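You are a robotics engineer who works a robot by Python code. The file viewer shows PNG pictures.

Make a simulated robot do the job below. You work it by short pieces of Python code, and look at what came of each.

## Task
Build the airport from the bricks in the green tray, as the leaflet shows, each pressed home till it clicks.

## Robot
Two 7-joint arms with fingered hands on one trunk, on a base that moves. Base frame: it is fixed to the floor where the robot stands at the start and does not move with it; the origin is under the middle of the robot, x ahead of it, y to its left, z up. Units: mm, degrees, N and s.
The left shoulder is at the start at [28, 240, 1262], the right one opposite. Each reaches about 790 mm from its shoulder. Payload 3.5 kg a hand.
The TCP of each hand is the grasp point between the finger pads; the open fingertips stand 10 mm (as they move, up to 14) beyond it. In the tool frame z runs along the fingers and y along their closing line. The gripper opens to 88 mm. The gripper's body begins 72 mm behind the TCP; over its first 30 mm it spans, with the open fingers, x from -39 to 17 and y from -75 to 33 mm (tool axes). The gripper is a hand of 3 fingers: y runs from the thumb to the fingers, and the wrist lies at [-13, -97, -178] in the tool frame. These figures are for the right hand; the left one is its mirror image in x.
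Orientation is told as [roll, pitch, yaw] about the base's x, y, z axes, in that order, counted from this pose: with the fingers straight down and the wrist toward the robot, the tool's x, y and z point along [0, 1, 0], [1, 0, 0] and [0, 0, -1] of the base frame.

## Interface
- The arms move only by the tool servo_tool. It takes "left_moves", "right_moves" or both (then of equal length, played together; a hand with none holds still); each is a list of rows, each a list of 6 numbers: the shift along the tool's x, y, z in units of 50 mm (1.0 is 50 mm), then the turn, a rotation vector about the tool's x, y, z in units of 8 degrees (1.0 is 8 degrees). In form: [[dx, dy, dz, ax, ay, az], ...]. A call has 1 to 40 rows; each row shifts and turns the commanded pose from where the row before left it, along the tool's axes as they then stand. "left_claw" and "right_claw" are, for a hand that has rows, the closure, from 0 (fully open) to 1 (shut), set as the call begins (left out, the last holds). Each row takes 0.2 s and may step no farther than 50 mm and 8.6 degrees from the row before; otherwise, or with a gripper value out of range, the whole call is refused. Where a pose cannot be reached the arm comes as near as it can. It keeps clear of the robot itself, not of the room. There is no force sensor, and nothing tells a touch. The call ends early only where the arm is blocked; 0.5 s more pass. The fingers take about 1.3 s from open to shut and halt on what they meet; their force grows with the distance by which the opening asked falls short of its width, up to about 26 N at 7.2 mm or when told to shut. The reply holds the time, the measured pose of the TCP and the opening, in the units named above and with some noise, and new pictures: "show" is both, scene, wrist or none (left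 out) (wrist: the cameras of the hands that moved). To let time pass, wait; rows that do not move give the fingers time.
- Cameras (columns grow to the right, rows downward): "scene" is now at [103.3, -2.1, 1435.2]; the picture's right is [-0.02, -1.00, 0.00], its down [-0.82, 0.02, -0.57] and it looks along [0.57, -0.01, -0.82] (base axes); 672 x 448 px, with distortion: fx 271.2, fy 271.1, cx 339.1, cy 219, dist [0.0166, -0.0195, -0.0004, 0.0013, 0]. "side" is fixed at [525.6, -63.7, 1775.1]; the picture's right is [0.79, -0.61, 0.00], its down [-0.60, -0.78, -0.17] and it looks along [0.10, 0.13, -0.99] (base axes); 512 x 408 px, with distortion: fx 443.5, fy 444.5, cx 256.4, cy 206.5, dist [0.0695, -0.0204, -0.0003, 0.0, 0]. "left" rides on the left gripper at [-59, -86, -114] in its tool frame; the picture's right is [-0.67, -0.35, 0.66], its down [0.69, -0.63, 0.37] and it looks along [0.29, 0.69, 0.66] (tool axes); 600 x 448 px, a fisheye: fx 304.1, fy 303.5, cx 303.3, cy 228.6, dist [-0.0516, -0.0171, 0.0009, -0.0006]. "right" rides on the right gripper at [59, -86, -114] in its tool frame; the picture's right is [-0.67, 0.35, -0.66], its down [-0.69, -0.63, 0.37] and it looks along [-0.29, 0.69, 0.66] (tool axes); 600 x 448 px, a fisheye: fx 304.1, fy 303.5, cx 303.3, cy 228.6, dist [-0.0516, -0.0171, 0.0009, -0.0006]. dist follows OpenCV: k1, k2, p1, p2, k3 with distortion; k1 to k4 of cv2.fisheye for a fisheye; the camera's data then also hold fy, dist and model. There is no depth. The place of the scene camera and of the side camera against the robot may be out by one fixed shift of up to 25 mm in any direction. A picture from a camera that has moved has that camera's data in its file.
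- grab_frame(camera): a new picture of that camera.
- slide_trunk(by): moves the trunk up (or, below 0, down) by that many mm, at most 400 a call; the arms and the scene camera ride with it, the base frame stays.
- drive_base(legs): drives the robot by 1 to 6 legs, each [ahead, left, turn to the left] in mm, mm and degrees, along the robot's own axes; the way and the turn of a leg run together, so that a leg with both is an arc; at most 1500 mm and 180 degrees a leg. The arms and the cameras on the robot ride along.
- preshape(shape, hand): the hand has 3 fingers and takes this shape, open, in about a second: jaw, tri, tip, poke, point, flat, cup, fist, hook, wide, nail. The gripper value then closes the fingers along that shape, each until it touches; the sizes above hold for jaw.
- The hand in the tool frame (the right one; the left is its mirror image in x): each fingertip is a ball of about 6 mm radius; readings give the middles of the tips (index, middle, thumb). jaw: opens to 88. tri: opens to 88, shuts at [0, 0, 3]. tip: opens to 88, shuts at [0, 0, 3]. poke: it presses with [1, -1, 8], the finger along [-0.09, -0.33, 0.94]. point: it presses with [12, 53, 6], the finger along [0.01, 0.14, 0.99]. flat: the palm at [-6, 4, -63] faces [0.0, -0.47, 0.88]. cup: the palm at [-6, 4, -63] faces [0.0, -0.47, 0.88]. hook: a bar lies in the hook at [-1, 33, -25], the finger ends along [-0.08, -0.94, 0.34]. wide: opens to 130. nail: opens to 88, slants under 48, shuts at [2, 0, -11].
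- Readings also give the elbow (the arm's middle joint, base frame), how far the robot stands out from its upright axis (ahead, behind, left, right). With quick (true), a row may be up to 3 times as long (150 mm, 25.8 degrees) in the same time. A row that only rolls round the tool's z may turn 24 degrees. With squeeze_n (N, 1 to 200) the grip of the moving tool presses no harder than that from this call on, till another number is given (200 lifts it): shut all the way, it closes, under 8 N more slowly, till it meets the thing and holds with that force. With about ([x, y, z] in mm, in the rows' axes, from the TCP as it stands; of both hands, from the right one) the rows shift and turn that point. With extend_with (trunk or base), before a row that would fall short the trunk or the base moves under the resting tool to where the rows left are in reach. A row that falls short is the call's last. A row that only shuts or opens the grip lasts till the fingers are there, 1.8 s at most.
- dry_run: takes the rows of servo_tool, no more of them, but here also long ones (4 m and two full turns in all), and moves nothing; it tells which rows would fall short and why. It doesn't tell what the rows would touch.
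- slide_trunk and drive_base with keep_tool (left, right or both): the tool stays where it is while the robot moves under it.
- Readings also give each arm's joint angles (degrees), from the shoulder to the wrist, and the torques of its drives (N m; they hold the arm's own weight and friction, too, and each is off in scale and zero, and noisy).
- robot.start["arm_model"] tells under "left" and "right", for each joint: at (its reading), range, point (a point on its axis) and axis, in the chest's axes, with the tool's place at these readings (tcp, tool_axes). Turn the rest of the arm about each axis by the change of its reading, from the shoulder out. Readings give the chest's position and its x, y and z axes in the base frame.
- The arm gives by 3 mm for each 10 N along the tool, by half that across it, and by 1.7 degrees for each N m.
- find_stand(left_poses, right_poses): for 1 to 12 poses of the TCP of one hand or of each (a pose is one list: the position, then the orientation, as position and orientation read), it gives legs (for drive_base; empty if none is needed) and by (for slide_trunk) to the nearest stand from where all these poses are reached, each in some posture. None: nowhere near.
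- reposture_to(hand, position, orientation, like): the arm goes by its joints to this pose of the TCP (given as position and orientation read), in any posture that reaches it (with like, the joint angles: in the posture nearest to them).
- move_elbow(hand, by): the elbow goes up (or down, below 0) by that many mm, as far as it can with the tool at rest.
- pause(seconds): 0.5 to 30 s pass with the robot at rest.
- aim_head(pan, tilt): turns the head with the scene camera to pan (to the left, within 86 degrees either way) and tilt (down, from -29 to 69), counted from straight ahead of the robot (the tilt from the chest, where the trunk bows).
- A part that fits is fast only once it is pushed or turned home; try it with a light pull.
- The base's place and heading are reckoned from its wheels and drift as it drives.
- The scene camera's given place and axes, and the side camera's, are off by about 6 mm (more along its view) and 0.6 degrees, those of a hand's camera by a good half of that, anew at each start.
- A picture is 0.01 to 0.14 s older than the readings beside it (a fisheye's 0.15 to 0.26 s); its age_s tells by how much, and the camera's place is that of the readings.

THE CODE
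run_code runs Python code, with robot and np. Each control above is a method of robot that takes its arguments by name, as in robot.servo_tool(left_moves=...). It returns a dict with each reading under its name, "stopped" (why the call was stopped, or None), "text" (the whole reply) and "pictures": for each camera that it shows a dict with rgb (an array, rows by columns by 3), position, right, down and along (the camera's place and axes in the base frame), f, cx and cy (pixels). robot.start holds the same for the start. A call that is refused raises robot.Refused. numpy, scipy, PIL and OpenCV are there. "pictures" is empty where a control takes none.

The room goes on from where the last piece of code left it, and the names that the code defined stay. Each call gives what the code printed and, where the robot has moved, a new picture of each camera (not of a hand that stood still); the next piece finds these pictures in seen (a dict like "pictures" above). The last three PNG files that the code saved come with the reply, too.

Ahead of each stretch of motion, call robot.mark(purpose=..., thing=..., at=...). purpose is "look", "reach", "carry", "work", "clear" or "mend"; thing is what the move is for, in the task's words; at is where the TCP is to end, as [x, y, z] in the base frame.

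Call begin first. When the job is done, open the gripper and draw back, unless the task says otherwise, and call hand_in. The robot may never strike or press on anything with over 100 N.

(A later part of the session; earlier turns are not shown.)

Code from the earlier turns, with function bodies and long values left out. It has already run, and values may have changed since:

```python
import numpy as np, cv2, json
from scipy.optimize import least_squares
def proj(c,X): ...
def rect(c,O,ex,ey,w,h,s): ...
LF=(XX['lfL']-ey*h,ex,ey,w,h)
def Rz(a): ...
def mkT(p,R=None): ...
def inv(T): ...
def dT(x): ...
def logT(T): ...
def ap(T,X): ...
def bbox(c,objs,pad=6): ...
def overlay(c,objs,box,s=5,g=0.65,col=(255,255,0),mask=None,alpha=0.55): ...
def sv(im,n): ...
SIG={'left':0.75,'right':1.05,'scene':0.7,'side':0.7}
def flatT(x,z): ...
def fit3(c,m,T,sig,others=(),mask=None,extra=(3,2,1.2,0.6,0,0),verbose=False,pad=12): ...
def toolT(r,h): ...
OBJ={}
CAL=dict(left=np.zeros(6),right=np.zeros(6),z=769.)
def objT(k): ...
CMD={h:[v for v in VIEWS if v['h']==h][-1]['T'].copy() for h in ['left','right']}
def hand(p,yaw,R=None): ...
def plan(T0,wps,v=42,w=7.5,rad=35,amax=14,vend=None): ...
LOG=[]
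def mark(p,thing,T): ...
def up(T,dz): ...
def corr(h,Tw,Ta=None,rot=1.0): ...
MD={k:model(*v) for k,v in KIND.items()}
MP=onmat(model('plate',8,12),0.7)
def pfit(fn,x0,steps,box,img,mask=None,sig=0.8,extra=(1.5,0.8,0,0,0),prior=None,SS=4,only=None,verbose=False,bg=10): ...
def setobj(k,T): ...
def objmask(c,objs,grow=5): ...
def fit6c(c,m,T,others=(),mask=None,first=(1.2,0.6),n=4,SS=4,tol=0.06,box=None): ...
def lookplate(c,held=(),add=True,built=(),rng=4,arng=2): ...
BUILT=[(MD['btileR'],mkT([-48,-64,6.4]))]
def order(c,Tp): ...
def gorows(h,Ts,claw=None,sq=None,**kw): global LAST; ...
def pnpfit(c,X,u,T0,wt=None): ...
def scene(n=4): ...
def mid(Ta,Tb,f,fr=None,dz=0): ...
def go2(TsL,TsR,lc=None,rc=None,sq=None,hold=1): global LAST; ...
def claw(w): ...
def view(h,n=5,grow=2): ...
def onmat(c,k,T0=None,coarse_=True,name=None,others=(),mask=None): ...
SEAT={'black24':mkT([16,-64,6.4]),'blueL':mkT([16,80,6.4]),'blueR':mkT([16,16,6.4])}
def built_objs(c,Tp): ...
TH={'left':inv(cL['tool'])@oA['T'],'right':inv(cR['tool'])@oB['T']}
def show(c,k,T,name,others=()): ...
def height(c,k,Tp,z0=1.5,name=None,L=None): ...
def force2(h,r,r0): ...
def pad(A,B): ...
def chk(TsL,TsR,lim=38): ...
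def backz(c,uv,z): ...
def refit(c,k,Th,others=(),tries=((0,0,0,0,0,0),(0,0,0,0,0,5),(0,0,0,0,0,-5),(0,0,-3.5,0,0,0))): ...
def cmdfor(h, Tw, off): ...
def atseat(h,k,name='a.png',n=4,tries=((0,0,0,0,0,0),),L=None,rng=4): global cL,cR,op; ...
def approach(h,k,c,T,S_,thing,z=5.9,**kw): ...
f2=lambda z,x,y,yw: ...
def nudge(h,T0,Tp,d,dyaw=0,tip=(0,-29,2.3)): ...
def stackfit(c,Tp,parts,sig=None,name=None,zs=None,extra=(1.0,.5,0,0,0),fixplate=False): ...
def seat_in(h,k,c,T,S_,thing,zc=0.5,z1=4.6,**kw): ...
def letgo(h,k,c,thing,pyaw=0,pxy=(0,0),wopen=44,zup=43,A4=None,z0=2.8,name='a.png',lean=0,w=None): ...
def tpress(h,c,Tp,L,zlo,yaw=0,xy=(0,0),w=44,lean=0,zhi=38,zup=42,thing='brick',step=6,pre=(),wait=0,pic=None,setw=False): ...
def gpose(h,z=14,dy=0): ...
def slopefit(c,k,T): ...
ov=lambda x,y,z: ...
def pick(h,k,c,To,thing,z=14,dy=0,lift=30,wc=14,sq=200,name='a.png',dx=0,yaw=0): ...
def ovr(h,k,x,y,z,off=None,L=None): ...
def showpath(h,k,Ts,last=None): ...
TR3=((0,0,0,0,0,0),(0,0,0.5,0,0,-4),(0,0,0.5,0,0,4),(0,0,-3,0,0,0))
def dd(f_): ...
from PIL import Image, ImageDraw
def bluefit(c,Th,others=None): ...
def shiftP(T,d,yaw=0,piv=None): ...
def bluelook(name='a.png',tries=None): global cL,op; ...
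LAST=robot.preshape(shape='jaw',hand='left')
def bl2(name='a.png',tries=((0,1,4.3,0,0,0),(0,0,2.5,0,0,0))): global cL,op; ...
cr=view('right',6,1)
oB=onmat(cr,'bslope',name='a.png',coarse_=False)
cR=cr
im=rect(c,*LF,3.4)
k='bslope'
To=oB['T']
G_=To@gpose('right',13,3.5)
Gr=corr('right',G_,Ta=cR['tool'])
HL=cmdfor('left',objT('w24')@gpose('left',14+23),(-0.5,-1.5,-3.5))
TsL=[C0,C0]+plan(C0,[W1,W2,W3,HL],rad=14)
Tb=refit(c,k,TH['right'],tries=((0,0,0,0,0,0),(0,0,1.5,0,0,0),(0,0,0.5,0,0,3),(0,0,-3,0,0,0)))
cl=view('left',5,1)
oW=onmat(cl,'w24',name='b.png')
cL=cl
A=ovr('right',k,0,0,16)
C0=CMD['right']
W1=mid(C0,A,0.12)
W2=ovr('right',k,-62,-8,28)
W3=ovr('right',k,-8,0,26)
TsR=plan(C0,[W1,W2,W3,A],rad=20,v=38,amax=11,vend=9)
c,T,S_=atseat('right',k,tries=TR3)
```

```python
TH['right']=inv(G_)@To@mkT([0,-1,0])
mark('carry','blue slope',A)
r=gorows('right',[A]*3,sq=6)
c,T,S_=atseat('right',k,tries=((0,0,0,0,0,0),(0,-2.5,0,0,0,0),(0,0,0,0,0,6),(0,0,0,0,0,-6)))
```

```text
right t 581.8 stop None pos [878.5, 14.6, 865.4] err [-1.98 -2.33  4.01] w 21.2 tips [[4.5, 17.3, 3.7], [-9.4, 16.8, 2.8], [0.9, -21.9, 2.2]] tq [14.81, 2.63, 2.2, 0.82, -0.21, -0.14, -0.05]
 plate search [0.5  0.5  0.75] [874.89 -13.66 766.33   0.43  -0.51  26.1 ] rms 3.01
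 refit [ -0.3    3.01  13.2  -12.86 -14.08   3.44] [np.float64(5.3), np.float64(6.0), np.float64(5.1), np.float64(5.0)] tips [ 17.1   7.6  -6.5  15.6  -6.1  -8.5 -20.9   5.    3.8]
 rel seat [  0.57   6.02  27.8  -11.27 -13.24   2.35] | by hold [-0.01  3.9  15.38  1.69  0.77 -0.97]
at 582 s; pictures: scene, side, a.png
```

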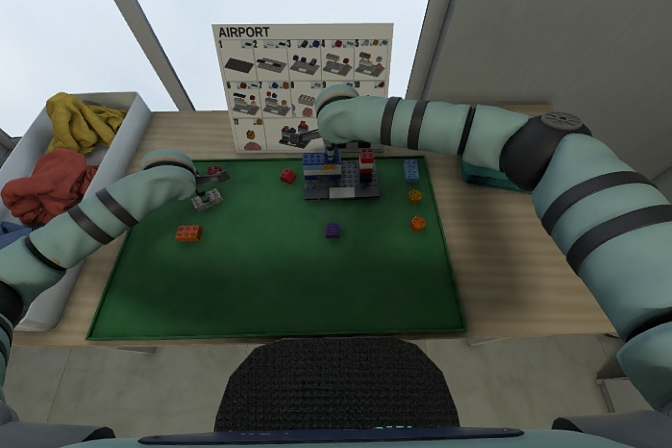

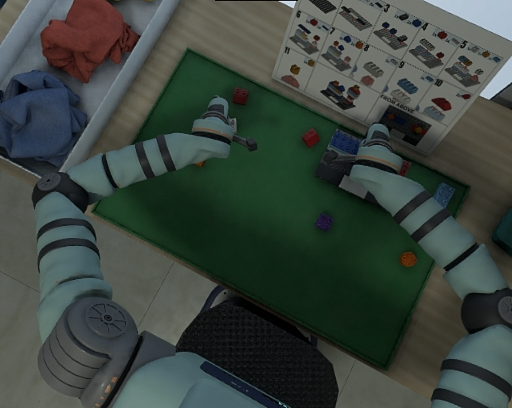

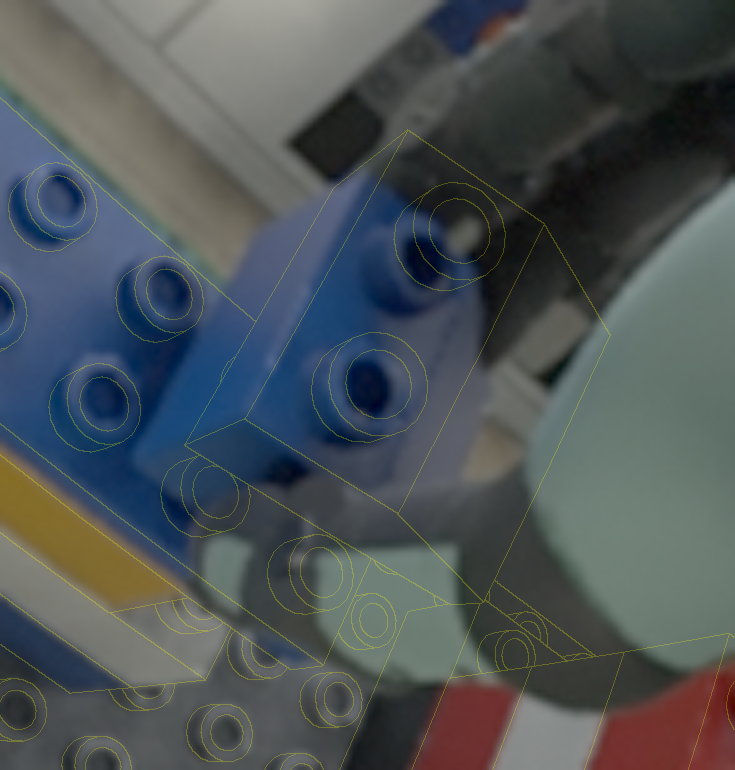

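```python
fr=[robot.grab_frame(camera='right') for i in range(3)]
print([f_.get('time_s') for f_ in fr],[f_['pictures']['right']['age_s'] for f_ in fr])
ims=[np.array(Image.fromarray((255*(np.clip(f_['pictures']['right']['rgb'][225:345,235:335],0,255)/255)**0.55).astype(np.uint8)).resize((500,600),Image.BICUBIC)) for f_ in fr]
sv(np.hstack(ims),'a.png')
```

```text
[None, None, None] [0.175, 0.175, 0.175]
at 582 s; pictures: a.png
```

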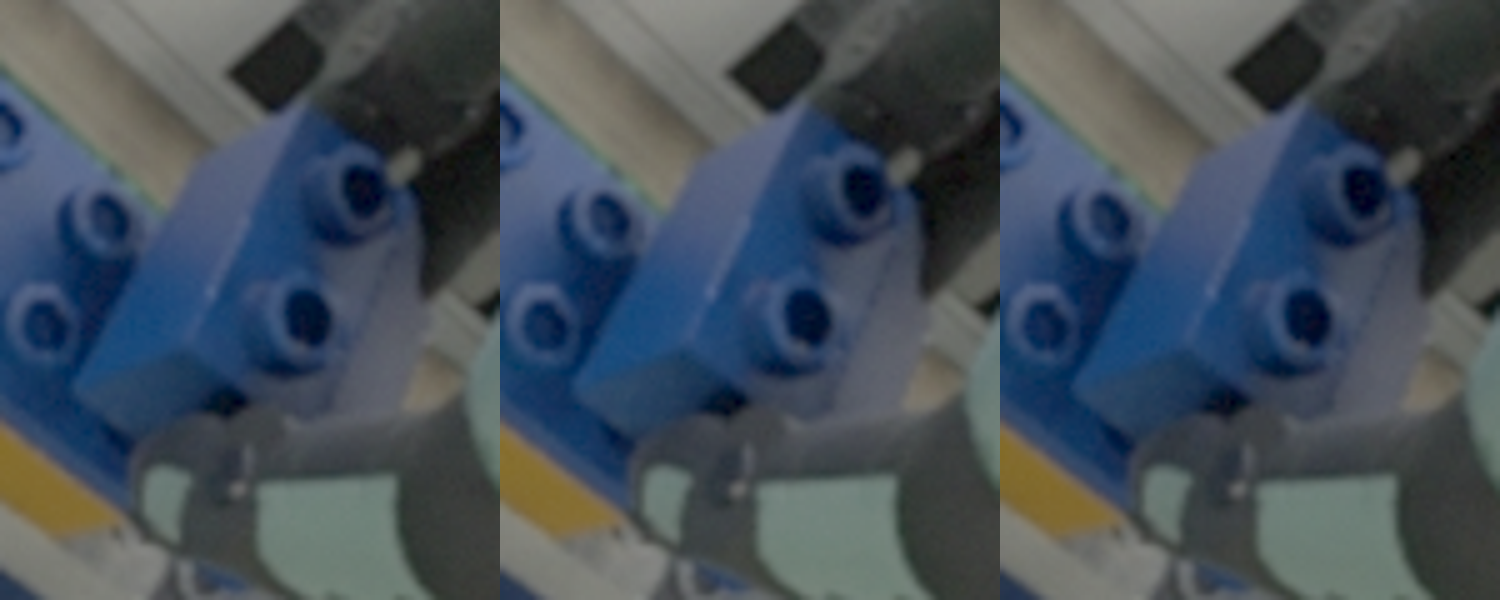

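```python
c=view('right',8,1)
uv=np.array([[362,190],[305,320],[308,103],[187,343],[75,390],[195,162],[415,205]])/5+[235,225]-0.4
X=np.array([[8,8,23.5],[-8,8,23.5],[15.6,15.6,19.2],[-15.6,15.6,19.2],[-15.6,15.6,0],[15.6,15.6,0],[15.6,0,19.2]])
Th0=inv(G_)@To@mkT([0,-1,0]); Tq=pnpfit(c,X,uv,c['tool']@Th0); print('pnp vs hold',logT(inv(c['tool']@Th0)@Tq))
setobj('plate',flatT([874.8,-13.7,26.03],CAL['z']))
op=lookplate(c,[(MD[k],Tq)],built=BUILT,add=False,rng=3); S_=op['T']@SEAT[k]; bl=built_objs(c,op['T'])
for first in (None,(0.6,)):
    o_=fit6c(c,MD[k],Tq,others=bl,first=first); print(logT(inv(Tq)@o_['T']),o_['rms'],'rel seat',logT(inv(S_)@o_['T']),'tips',ap(inv(o_['T'])@c['tool'],LAST['right_fingertips']).ravel().round(1))
print('pnp rel seat',logT(inv(S_)@Tq))
b=bbox(c,[(MD[k],Tq),(MD[k],S_)],22); sv(overlay(c,bl+[(MD[k],o_['T'])],b,7,alpha=.25,g=0.55),'a.png')
```

```text
res [ 0.4  0.5  0.4 -0.2 -0.1  0.1 -0.3  0.3 -0.3 -0.4  0.2  0.5 -0.3 -0.8]
pnp vs hold [-0.87  2.63 -0.78 -1.15  0.99  1.06]
 plate search [0.5  0.5  0.75] [874.84 -13.78 766.16   0.03  -0.03  26.01] rms 2.99
[-0.8   0.63  0.6   0.51  0.9   0.58] 3.925060974984612 rel seat [-2.4   6.88 15.73  1.35  2.09  0.8 ] tips [ 19.1   6.6  10.2  18.2  -7.3  10.9 -20.2   4.1  10.4]
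[-0.85  0.63  0.55  0.65  1.01  0.32] 3.9087411125156484 rel seat [-2.45  6.88 15.67  1.48  2.21  0.53] tips [ 19.1   6.7  10.3  18.3  -7.2  11.  -20.2   4.   10.4]
pnp rel seat [-1.62  6.26 15.1   0.83  1.19  0.21]
at 582 s; pictures: a.png
```

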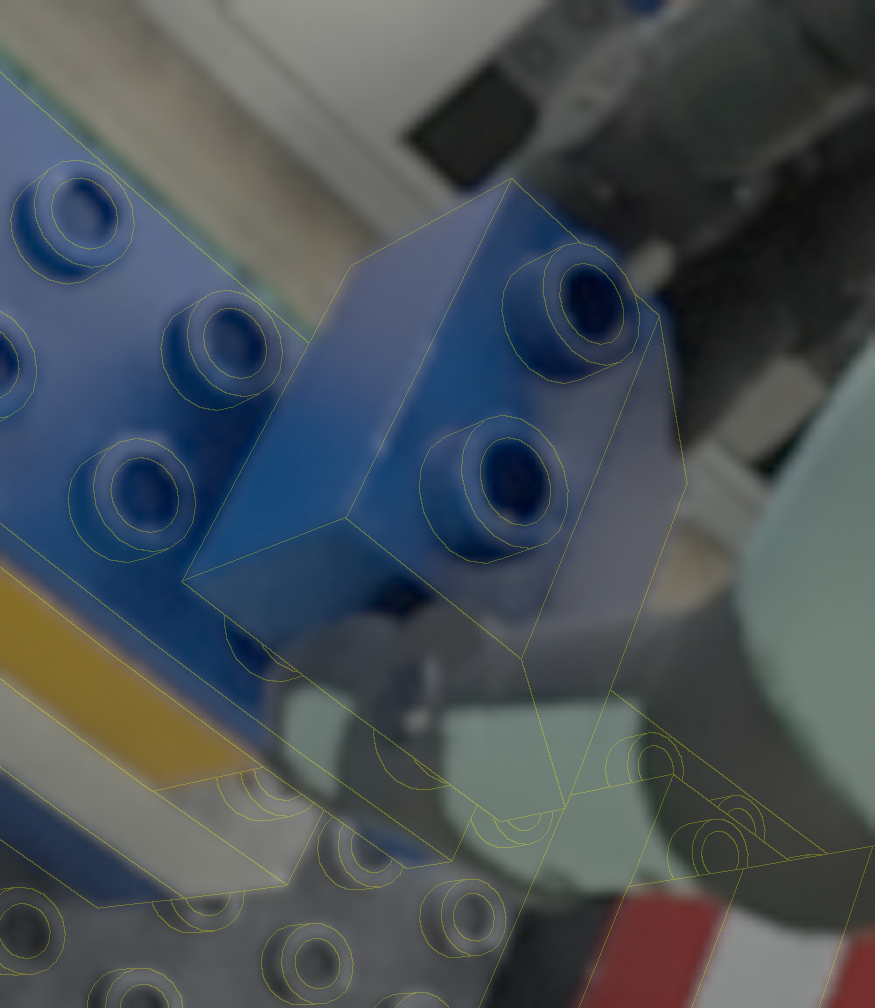

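```python
T=o_['T']@mkT([0.3,-0.2,-0.2]); TH['right']=inv(c['tool'])@T
def refit(c,k,Th,others=(),tries=((0,0,0,0,0,0),(0,0,0,0,0,5),(0,0,0,0,0,-5),(0,0,-3.5,0,0,0)),first=(1.2,.6)):
    T0=c['tool']@Th; cands=[fit6c(c,MD[k],T0@dT(x_),others=others,first=first) for x_ in tries]
    b_=min(cands,key=lambda o:o['rms']); print(' refit',logT(inv(T0)@b_['T']),[round(float(o['rms']),1) for o in cands],'tips',ap(inv(b_['T'])@c['tool'],LAST[c['h']+'_fingertips']).ravel().round(1)); return b_['T']
c,T,S_=approach('right',k,c,T,S_,'blue slope',z=6.0,tries=((0,0,0,0,0,0),(0,0,-1,0,0,0)))
```

```text
right t 582.7 stop None pos [881.7, 9.4, 856.0] err [-3.06 -2.55  4.08] w 22.7 tips [[4.5, 17.3, 3.7], [-9.4, 16.8, 2.8], [0.2, -22.4, 3.0]] tq [15.27, 2.17, 2.28, 0.46, -0.16, -0.13, -0.08]
 plate search [0.  0.  0.5] [874.78 -14.16 765.84  -0.33   0.26  25.85] rms 3.12
 refit [-0.7  -0.19  1.31 -1.86 -0.5   0.59] [3.4, 3.4] tips [ 19.7   6.6   9.2  18.7  -7.3   9.5 -20.1   3.7   8.7]
 rel seat [-0.59 -0.87  7.41 -1.71 -0.88  0.73] | by hold [-0.27 -0.38  6.62  0.15 -0.38  0.15]
at 583 s; pictures: scene, right, side, a.png
```

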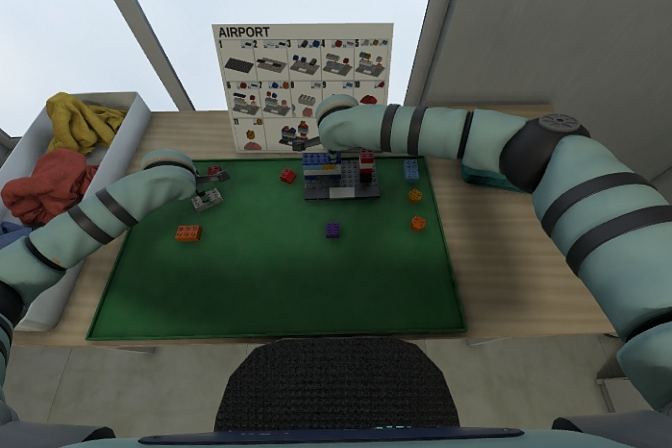

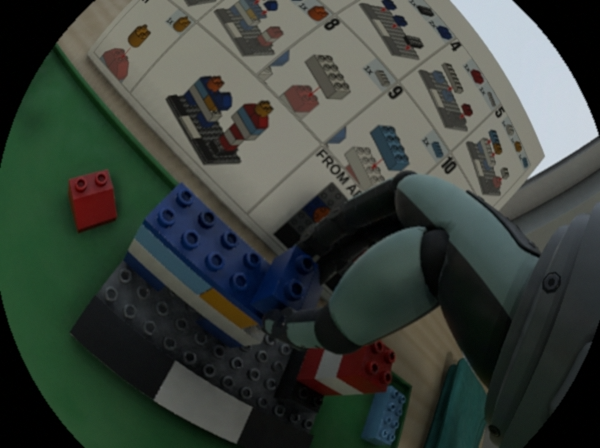

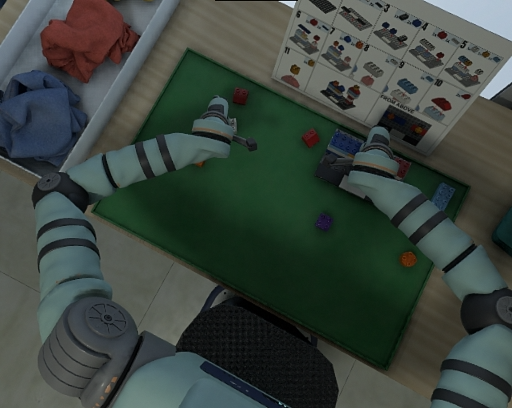

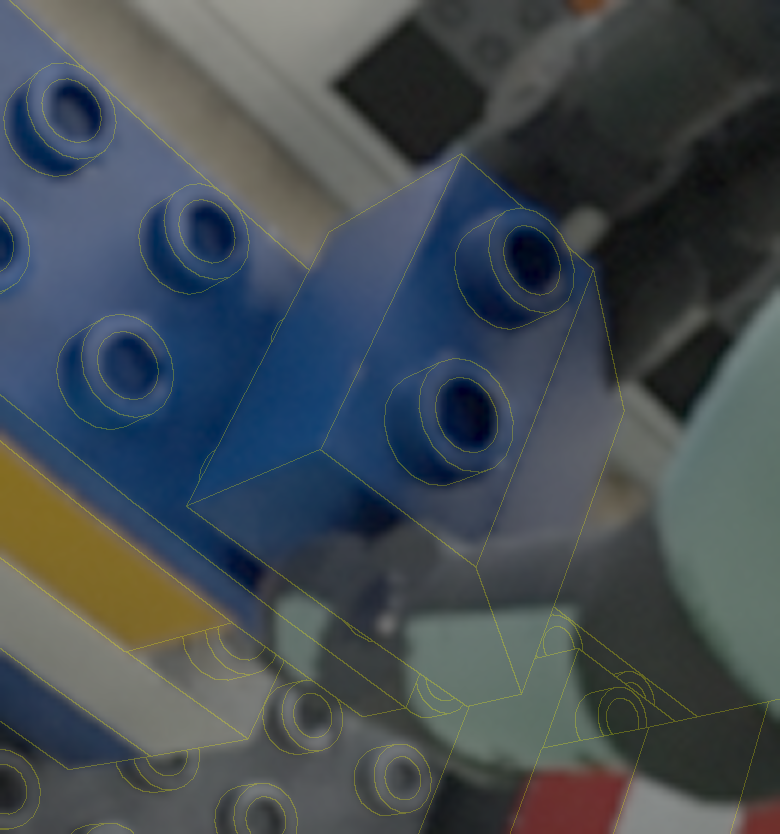

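```python
def wholefit(c,Tp,held=(),minz=None,extra=(0.6,0,0,0)):
    """pose of the whole built model, with the held part masked out"""
    c2=dict(c); c2['mask']=c['mask']&objmask(c,list(held),5) if len(held) else c['mask']
    bl0=order(c,Tp)
    def objs(x):
        T=Tp@dT(x); return [(MP,T)]+[(m,T@L) for m,L in bl0]
    box=bbox(c,objs(np.zeros(6)),8); box=[max(box[0],0),max(box[1],0),min(box[2],600),min(box[3],448)]
    only=None if minz is None else [i+1 for i,(m,L) in enumerate(bl0) if L[2,3]>=minz]
    o=pfit(lambda x:(c2,objs(x)),np.zeros(6),[.4,.4,.4,.25,.25,.25],box,c['rgb'],c2['mask'],SIG[c['h']],extra,SS=3,prior=(np.zeros(6),[3,3,2,.6,.6,1.5]),only=only)
    o['T']=Tp@dT(o['x']); return o
import time
t0=time.time(); ow=wholefit(c,op['T'],[(MD[k],T)]); print(time.time()-t0,ow['x'],ow['rms'],'rel seat',logT(inv(ow['T']@SEAT[k])@T))
ow2=wholefit(c,ow['T'],[(MD[k],T)],minz=40); print(ow2['x'],ow2['rms'],'rel seat',logT(inv(ow2['T']@SEAT[k])@T))
```

```text
6.5422117710113525 [-0.06  0.06  0.12  0.25  0.07  0.02] 2.9224293860450956 rel seat [-0.62 -0.6   7.24 -1.96 -0.95  0.71]
[ 0.29 -0.06 -0.02 -0.06 -0.22 -0.05] 3.592188799561213 rel seat [-0.63 -0.6   7.22 -1.9  -0.73  0.76]
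at 583 s; pictures: none, as the robot has not moved
```

```python
def atseat(h,k,name='a.png',n=5,tries=((0,0,0,0,0,0),),L=None,rng=4,first=(1.2,.6)):
    global op,cL,cR
    c=view(h,n,1); held=[(MD[k],c['tool']@TH[h])]
    op=lookplate(c,held,built=BUILT,add=False,rng=rng)
    ow=wholefit(c,op['T'] if op['rms']<6.5 else objT('plate'),held,extra=(0.6,0,0)); op['T']=ow['T']; print(' whole',ow['x'],round(ow['rms'],2))
    S_=op['T']@(SEAT[k] if L is None else L)
    if op['rms']<6.5: setobj('plate',op['T'])
    bl=built_objs(c,op['T']); T=refit(c,k,TH[h],bl,tries,first)
    T0=c['tool']@TH[h]; cen=lambda T:ap(T,[0,0,10.]); d=cen(T)-c['position']; d/=np.linalg.norm(d); yt=c['tool'][:3,1]
    e=(cen(T0)-cen(T))@yt; T=T.copy(); T[:3,3]+=d*np.clip(0.5*e/(d@yt),-1.2,1.2)
    print(' rel seat',logT(inv(S_)@T),'| by hold',logT(inv(S_)@T0))
    if np.linalg.norm(cen(T)-cen(T0))<7: TH[h]=inv(c['tool'])@T
    else: print(' FAR from the hold: TH kept')
    b=bbox(c,[(MD[k],T),(MD[k],S_)],22); sv(overlay(c,bl+[(MD[k],T)],b,int(900/max(b[2]-b[0],b[3]-b[1])),alpha=.25,g=0.55),name)
    if h=='left': cL=c
    else: cR=c
    return c,T,S_
for i in range(len(LOG)-1):
    h_,Cm,r_=LOG[i]
    if h_=='right' and r_['time_s']>330 and toolT(r_,h_)[2,3]-Cm[2,3]>11:
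        r2=LOG[i+1][2]; print(r_['time_s'],'F',force2(h_,r_,r2)[0].round(1),'err',(Rz(-26)@(toolT(r_,h_)[:3,3]-Cm[:3,3])).round(1),'free',(Rz(-26)@(toolT(r2,h_)[:3,3]-LOG[i+1][1][:3,3])).round(1),r_['right_fingertips'][2])
S_=ow['T']@SEAT[k]
Tq=T@dT([0,0,0,0.9,0.4,-0.2])
c,T,S_=seat_in('right',k,c,Tq,S_,'blue slope',zc=0.8,tries=((0,0,0,0,0,0),(0,0,1.5,0,0,0)))
```

```text
403.2 F [-2.1  0.7 20.9] err [-1.1  0.6 12. ] free [-2.2  1.3  3.4] [0.0, -10.8, 2.8]
407.0 F [-1.9  0.2 30.4] err [-2.5  1.4 18.9] free [-0.7 -1.7  3.5] [-3.0, -15.8, 1.4]
447.1 F [ 2.3 -0.1 26.8] err [-2.2  1.7 18.1] free [-3.  -0.4  3.3] [0.1, -18.4, 2.4]
484.2 F [-0.6 -0.8 34.7] err [-3.8  0.8 22.3] free [-1.3 -0.2  2.9] [-1.6, -29.0, 2.8]
right t 583.6 stop None pos [882.9, 12.1, 851.3] err [-2.37 -0.48  5.78] w 23.3 tips [[4.5, 17.3, 3.7], [-9.4, 16.8, 2.8], [0.2, -22.4, 3.0]] tq [12.29, 1.68, 1.16, 0.38, 0.33, -0.11, -0.11]
 set force [ 0.7 -0.   4.2]
 plate search [1.   2.   0.75] [874.87 -12.61 765.82   0.06  -0.26  26.04] rms 3.06
 whole [-0.22  0.09  0.11  0.09  0.53  0.  ] 3.0
 refit [-0.28 -0.09  0.88 -0.27  0.56 -0.36] [3.6, 3.6] tips [ 19.5   7.    9.1  18.5  -6.9   9.3 -20.3   3.9   8.2]
 rel seat [-0.25 -0.06  3.29 -1.32  0.11 -0.25] | by hold [-0.05  0.08  2.52 -1.05 -0.45  0.11]
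at 584 s; pictures: scene, right, side, a.png
```

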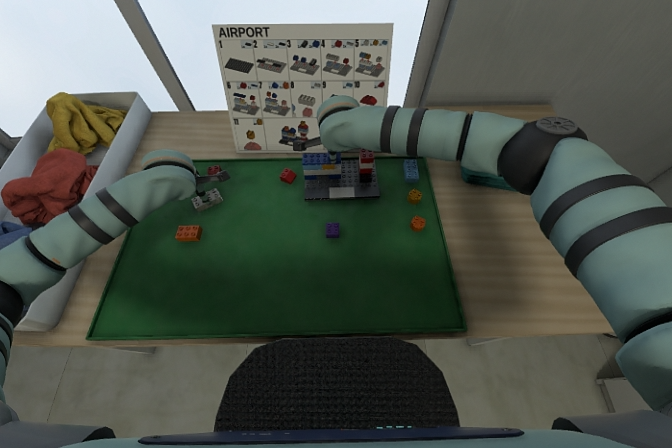

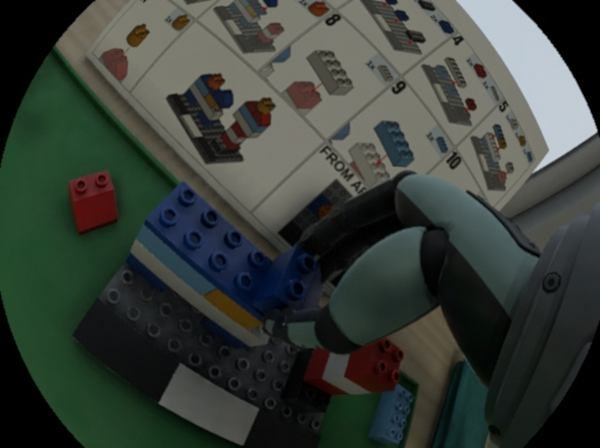

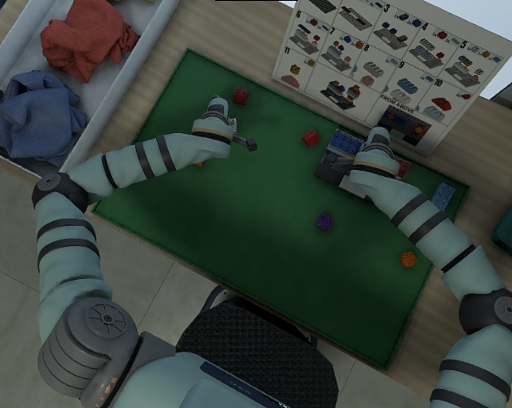

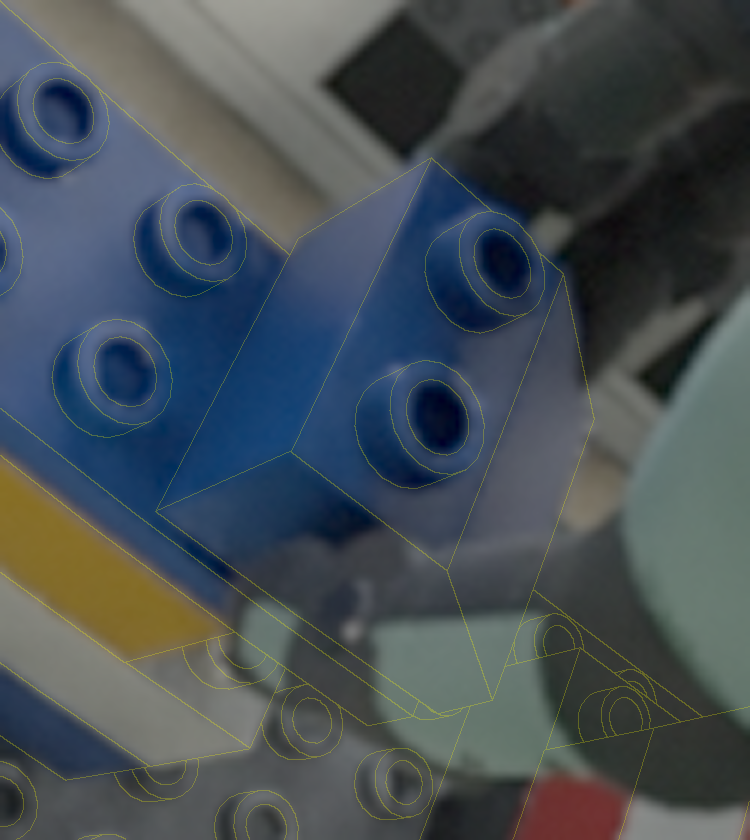

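```python
def check(h,k,z0=0.3,name='a.png',free=True,rng=4,L=None):
    global op,cL,cR
    L=SEAT[k] if L is None else L
    c=view(h,8,1); S_=objT('plate')@L; held=[(MD[k],S_@mkT([0,0,z0]))]
    op=lookplate(c,held,built=BUILT,add=False,rng=rng)
    ow=wholefit(c,op['T'] if op['rms']<6.5 else objT('plate'),held,extra=(0.6,0,0)); op['T']=ow['T']; print(' whole',ow['x'],round(ow['rms'],2)); S_=op['T']@L
    if op['rms']<6.5: setobj('plate',op['T'])
    if free:
        o6=fit6c(c,MD[k],S_@mkT([0,0,z0]),others=built_objs(c,op['T']),first=(1.0,.5)); print(' free fit',logT(inv(S_)@o6['T']),round(o6['rms'],2))
    o=height(c,k,op['T'],z0,name,L=L)
    print(' thumb',ap(inv(op['T']@mkT(L[:3,3]))@c['tool'],np.array(LAST[h+'_fingertips'][2])).round(1))
    if h=='left': cL=c
    else: cR=c
    return c,o
c,o=letgo('right',k,c,'blue slope',0,(0,2.5),zup=41)
```

```text
right t 585.4 stop None pos [910.1, 23.0, 874.7] err [-0.45 -1.17  3.6 ] w 43.4 tips [[4.9, 28.3, 2.9], [-9.8, 27.6, 3.4], [-0.2, -29.4, 2.8]] tq [15.77, 2.53, 2.12, 0.56, -0.17, -0.13, -0.04]
 plate search [ 1.5  -1.    1.25] [875.93 -13.13 767.56   0.01  -1.02  26.03] rms 3.52
 whole [-0.24  0.04 -0.12  0.17  1.21 -0.01] 3.24
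 free fit [-0.23  0.03  3.2  -1.46  0.63 -0.37] 3.06
 on seat [ 0.   -0.    2.51 -0.7   0.85 -0.09] rms 3.13
 thumb [ 1.   2.4 35. ]
at 585 s; pictures: scene, right, side, a.png
```

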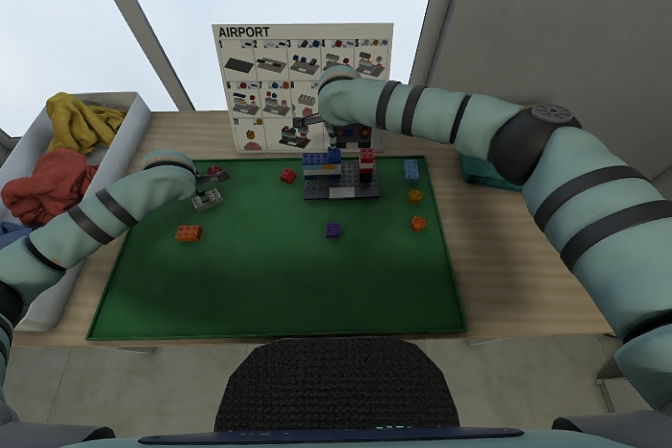

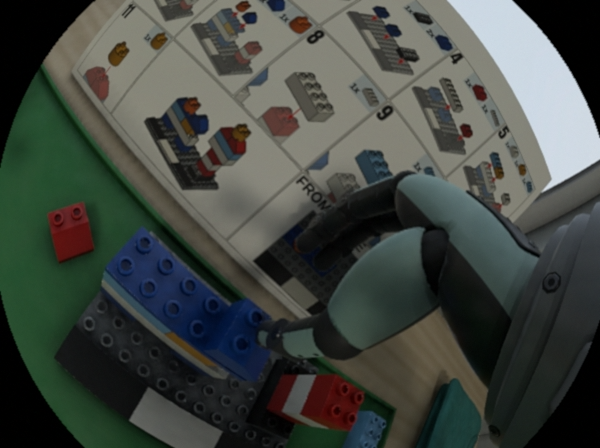

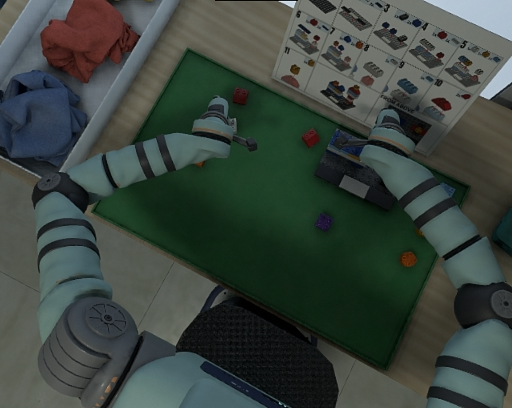

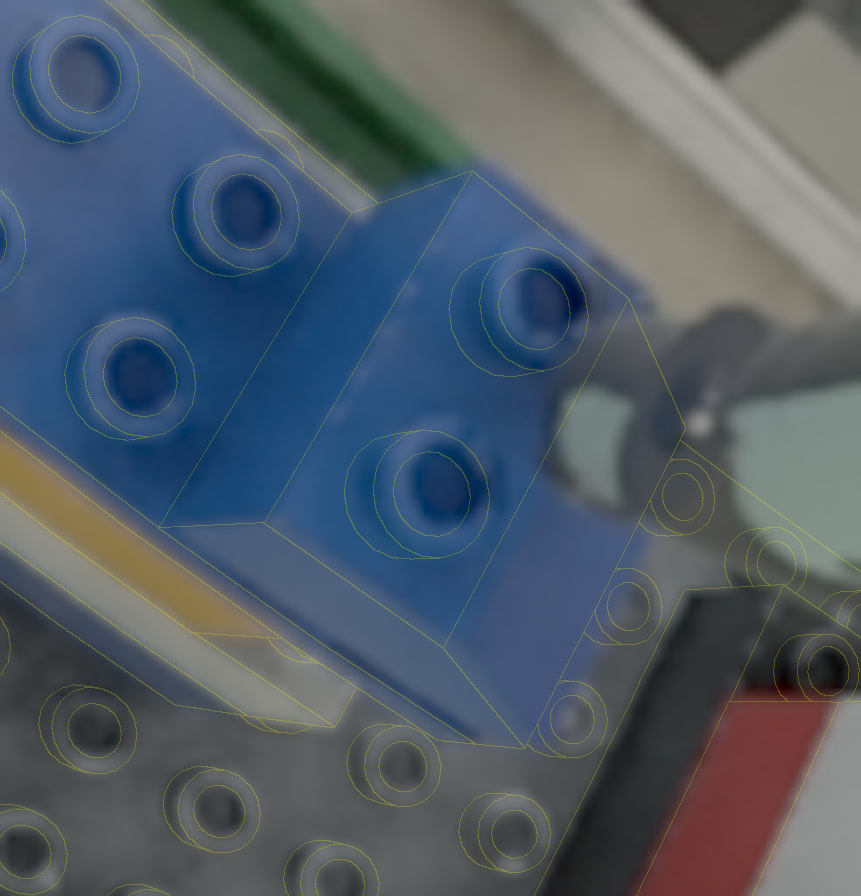

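```python
r0,r1=tpress('right',c,op['T'],SEAT[k],12,0,(0,2.3),zhi=35,zup=41,thing='blue slope',pic='b.png')
c,o=check('right',k,0.3)
```

```text
right t 587.1 stop None pos [906.2, 23.6, 863.3] err [-3.47  0.14 17.87] w 44.3 tips [[4.9, 28.3, 2.9], [-9.8, 27.6, 3.4], [-1.8, -27.7, 1.7]] tq [-0.79, -1.34, -3.83, -0.16, 1.83, -0.42, -0.23]
right t 588.4 stop None pos [908.6, 22.0, 878.7] err [-1.07 -1.46  4.27] w 43.7 tips [[4.9, 28.3, 2.9], [-9.8, 27.6, 3.4], [0.2, -27.9, 2.3]] tq [15.02, 2.64, 1.87, 0.79, -0.27, -0.18, -0.03]
 press force [ 1.6 -1.1 24.7] thumb over seat [-0.5  1.8 24.5]
 plate search [-1.5   0.5   0.75] [874.46 -13.14 766.53   0.1   -0.31  26.13] rms 3.47
 whole [-0.15  0.08  0.12  0.06  0.59 -0.02] 3.16
 free fit [ 0.25 -0.02 -0.04 -0.42 -0.63  0.01] 3.07
 on seat [ 0.01  0.02 -0.14 -0.14 -0.11 -0.12] rms 3.05
 thumb [ 1.6  1.2 39.8]
at 588 s; pictures: scene, right, side, b.png, a.png
```

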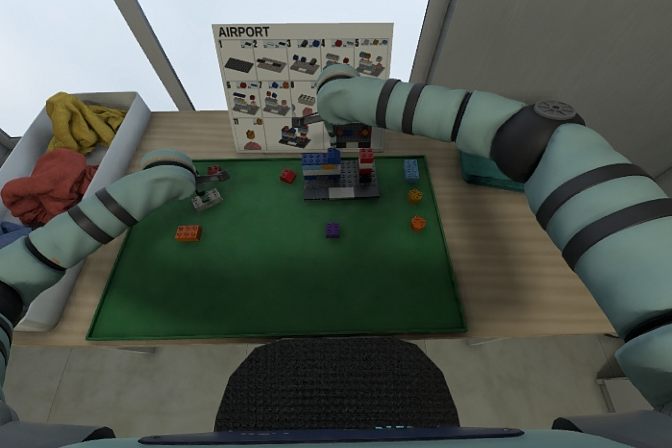

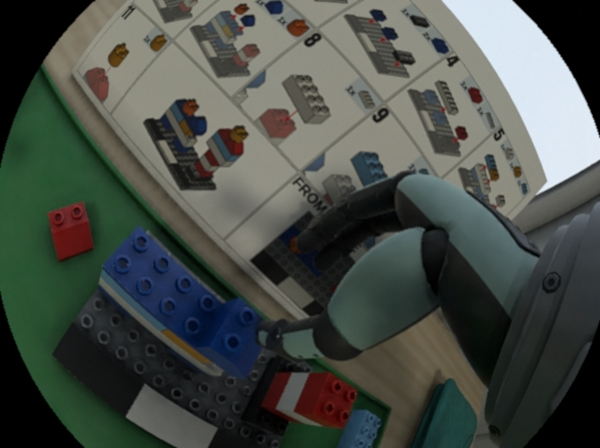

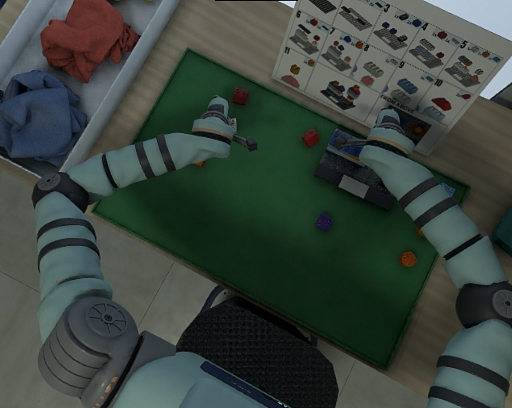

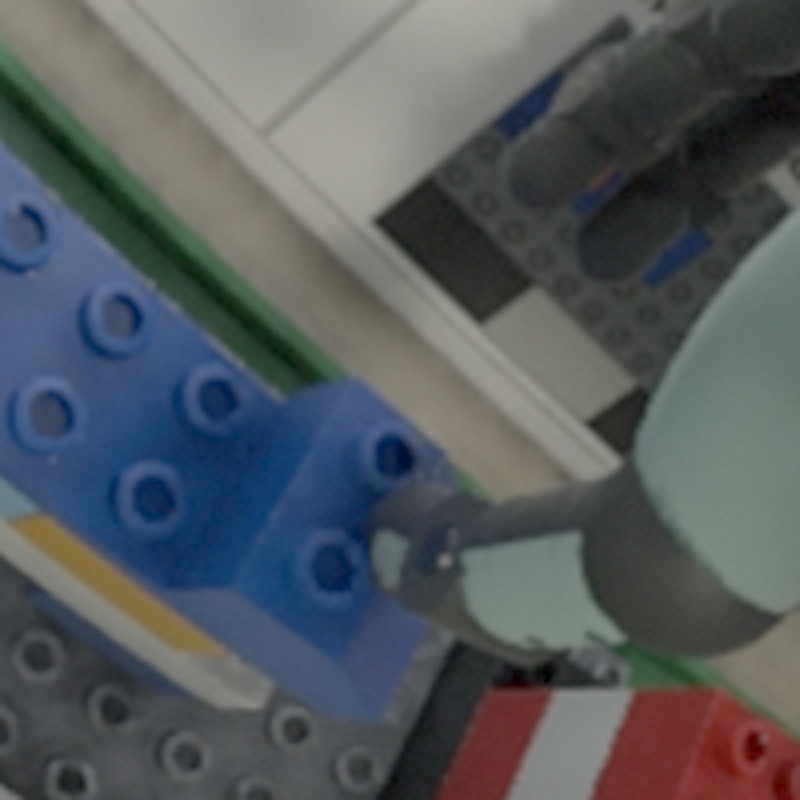

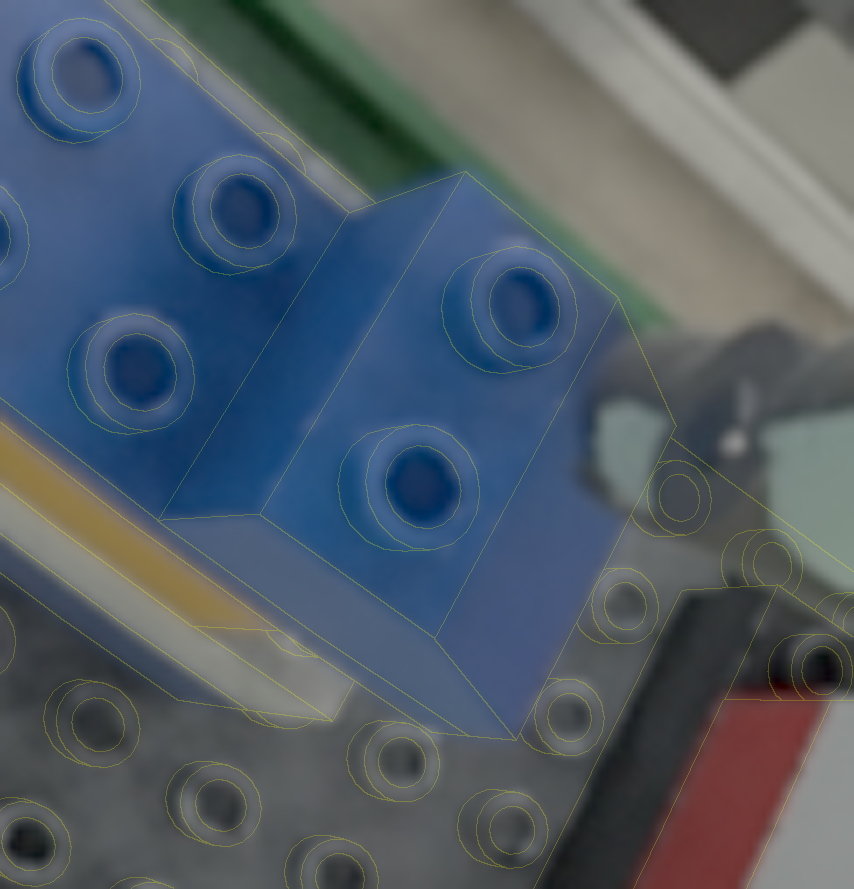

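```python
BUILT.append((MD['bslope'],SEAT['bslope']))
print(SIG)
s=scene(8); s['mask']=np.ones(s['rgb'].shape[:2],bool)
def onzP(c,uv,z):
    sr=least_squares(lambda p:proj(c,np.array([[p[0],p[1],z]]))[0]-np.array(uv,float),[850,-100]); return sr.x
res={}
for kk,uv,yw in (('oround',(418.5,220.5),-4.5),('yround',(415,193),-13),('lb24',(411,167),111.7)):
    p=onzP(s,uv,CAL['z']+21); best=None
    for dy_ in ((0,) if kk!='yround' else (0,22,45,67)):
        o_=fit3(s,MD[kk],flatT([p[0],p[1],yw+dy_],CAL['z']),SIG.get('scene',0.7),(),None,extra=(1.5,.8,.4,0,0),pad=8)
        print(kk,logT(o_['T'])[[0,1,5]],round(o_['rms'],2))
        if best is None or o_['rms']<best['rms']: best=o_
    res[kk]=best['T']
sv(overlay(s,[(MD[kk],res[kk]) for kk in res],(390,150,440,240),11,alpha=.25,g=0.7),'a.png')
print(OBJ['oround'])
```

```text
{'left': 0.65, 'right': 0.95, 'scene': 0.7, 'side': 0.7}
oround [ 820.94 -235.85   -4.53] 3.76
yround [ 894.5  -207.6   -16.26] 4.17
yround [ 895.27 -207.96   10.1 ] 4.4
yround [ 895.24 -207.62   31.78] 4.47
yround [ 894.57 -207.63   72.97] 4.14
lb24 [ 984.15 -171.67  112.12] 9.44
[ 821.33 -235.97   -4.46]
at 588 s; pictures: a.png
```

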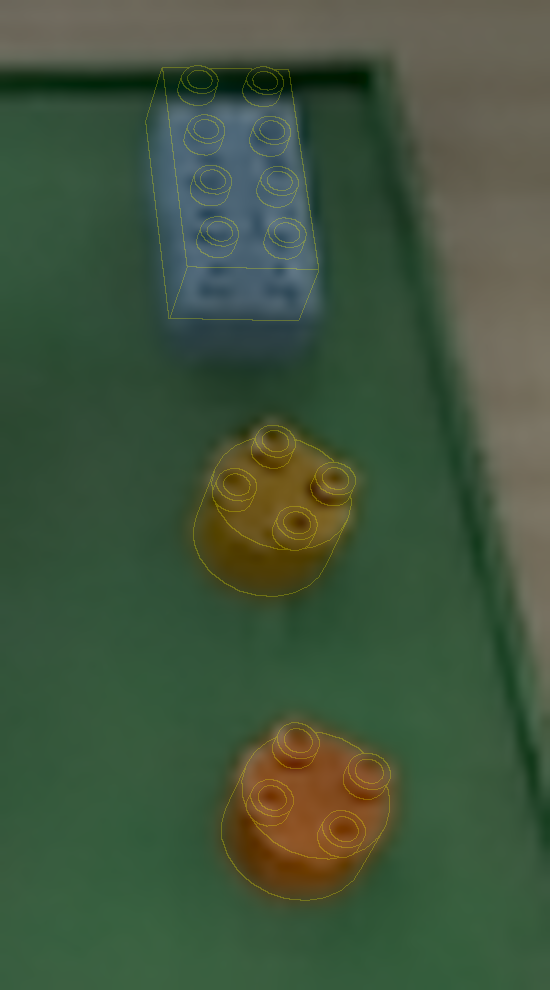

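```python
setobj('yround',flatT([894.5,-207.6,-16.6],CAL['z']))
o_=fit3(s,MD['lb24'],res['lb24']@mkT([0,14,0]),0.7,(),None,extra=(1.5,.8,.4,0,0),pad=8); print(logT(o_['T'])[[0,1,5]],o_['rms']); OBJ['lb24']=logT(o_['T'])[[0,1,5]]
k='oround'
HR=cmdfor('right',objT(k)@gpose('right',14+23),(-1.5,-1.5,3.8))
C0=CMD['right']; W1=mid(C0,HR,0.5); W1[2,3]=C0[2,3]; W2=mid(C0,HR,0.92); W2[2,3]=HR[2,3]+18
TsR=plan(C0,[W1,W2,HR],rad=25)
print([np.round(ap(inv(objT('plate'))@T_,[0,0,0])).astype(int).tolist() for T_ in TsR])
assert chk([CMD['left']],TsR)
mark('reach','orange round brick',HR)
r=gorows('right',TsR+[HR]*2)
c=view('right',6,1); o=onmat(c,k,name='a.png'); cR=c
```

```text
[ 972.93 -175.55  112.12] 8.628239828492868
[[41, 11, 108], [26, -5, 108], [1, -30, 108], [-27, -58, 108], [-53, -85, 103], [-78, -110, 86], [-103, -135, 69], [-125, -157, 52], [-138, -170, 39], [-143, -175, 33]]
clear [149. 157. 173. 193. 213. 233. 254. 275. 288. 294.]
['every row is in reach', 'left fingertips at the last pose, as now bent (base frame): [[698.0, 287.0, 801.0], [686.0, 296.0, 801.0], [663.0, 243.0, 801.0]]', 'right fingertips at the last pose, as now bent (base frame): [[850.0, -231.0, 799.0], [849.0, -246.0, 799.0], [794.0, -232.0, 800.0]]']
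left minz [32. 32. 32. 32. 32. 32. 32. 32. 32. 32.]
right minz [99. 99. 99. 99. 93. 77. 59. 43. 30. 24.]
right t 591.3 stop None pos [822.3, -233.4, 802.2] err [-0.95 -0.41  2.94] w 43.7 tips [[4.9, 28.3, 2.9], [-9.8, 27.6, 3.4], [0.2, -27.9, 2.3]] tq [10.73, 3.22, 1.75, 1.82, -0.24, -0.43, -0.03]
  oround moved [-0.92  0.39  0.43] rms 3.6 tips rel part [ 29.9   8.1  33.8  29.2  -6.6  33.2 -26.3   3.4  34.4]
at 591 s; pictures: scene, right, side, a.png
```

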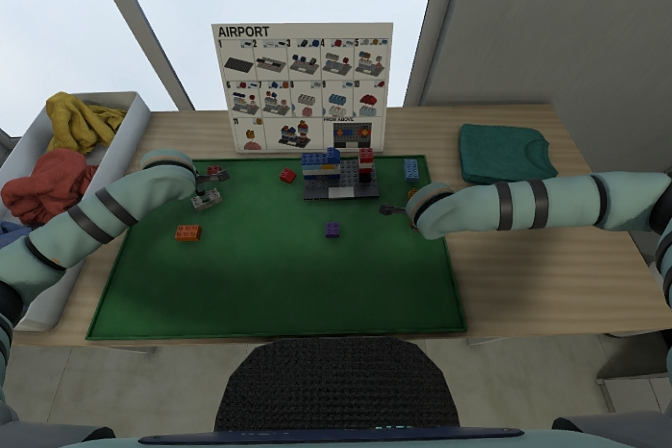

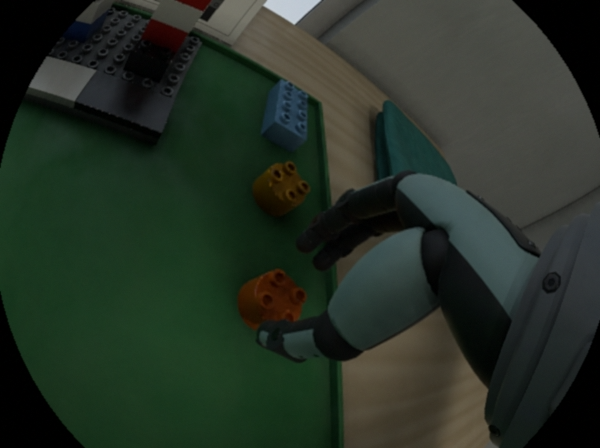

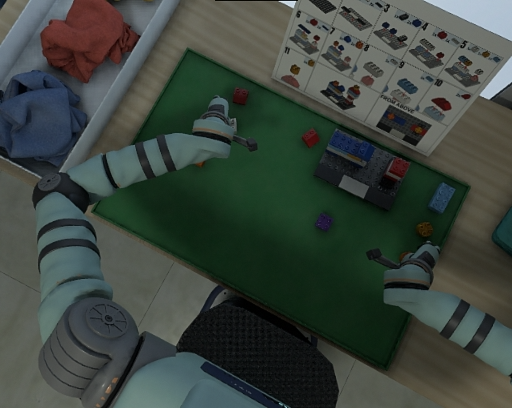

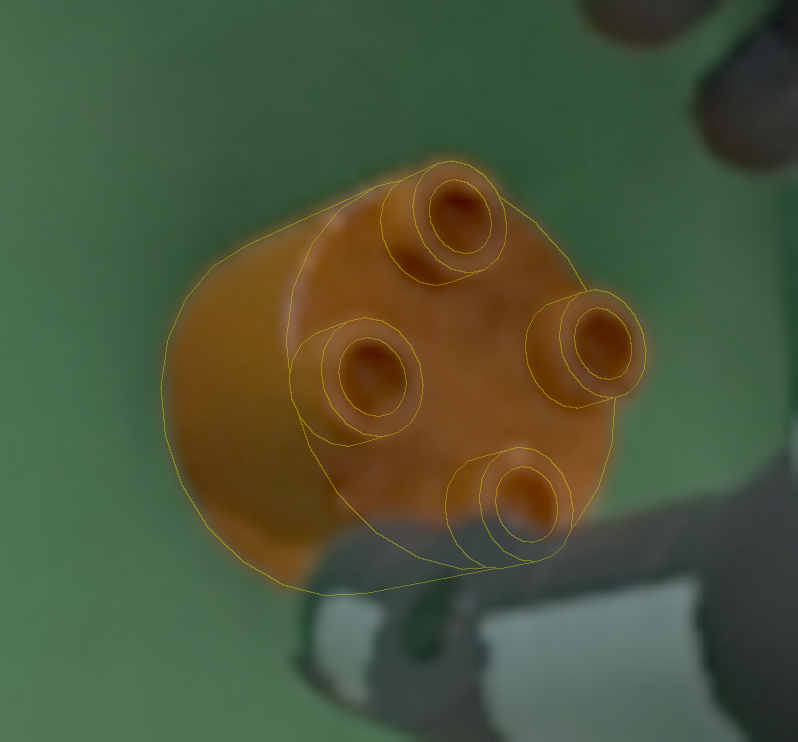

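```python
for kk in ('yround','lb24'):
    o2=onmat(c,kk,name='b.png' if kk=='lb24' else None); 
    if o2['rms']<6: setobj(kk,o2['T'])
    print(OBJ[kk])
To=o['T']; setobj(k,To)
c=pick('right',k,c,To,'orange round brick',z=13.5,dy=0,lift=30,sq=11)
```

```text
yround moved [-1.16  0.26 -1.91] rms 3.5 tips rel part [-33.2 -34.9  33.8 -30.2 -49.3  33.2 -86.5 -53.5  34.4]
[ 893.46 -207.02  -18.51]
  lb24 moved [ 0.61  1.39 -0.15] rms 4.1 tips rel part [ -5.  132.   33.8 -17.9 139.1  33.2  15.4 184.6  34.4]
[ 971.42 -175.5   111.97]
right t 592.4 stop None pos [820.0, -236.2, 779.9] err [-1.79 -1.63  3.82] w 43.7 tips [[4.9, 28.3, 2.9], [-9.8, 27.6, 3.4], [0.2, -27.9, 2.3]] tq [10.01, 3.11, 1.52, 1.79, -0.29, -0.32, -0.03]
right t 595.3 stop None pos [821.6, -236.6, 809.1] err [-0.19 -2.03  3.02] w 25.7 tips [[4.6, 18.4, 3.5], [-8.7, 17.7, 2.7], [0.4, -20.4, 1.5]] tq [10.79, 3.16, 1.74, 1.62, -0.21, -0.48, -0.03]
 refit [ 0.79  0.05  0.8  -0.3  -0.89 -0.45] [3.3, 3.3, 3.3, 4.3] tips [ 18.    6.1   9.   17.4  -7.2   9.7 -20.7   1.6  11.5]
at 595 s; pictures: scene, right, side, b.png, a.png
```

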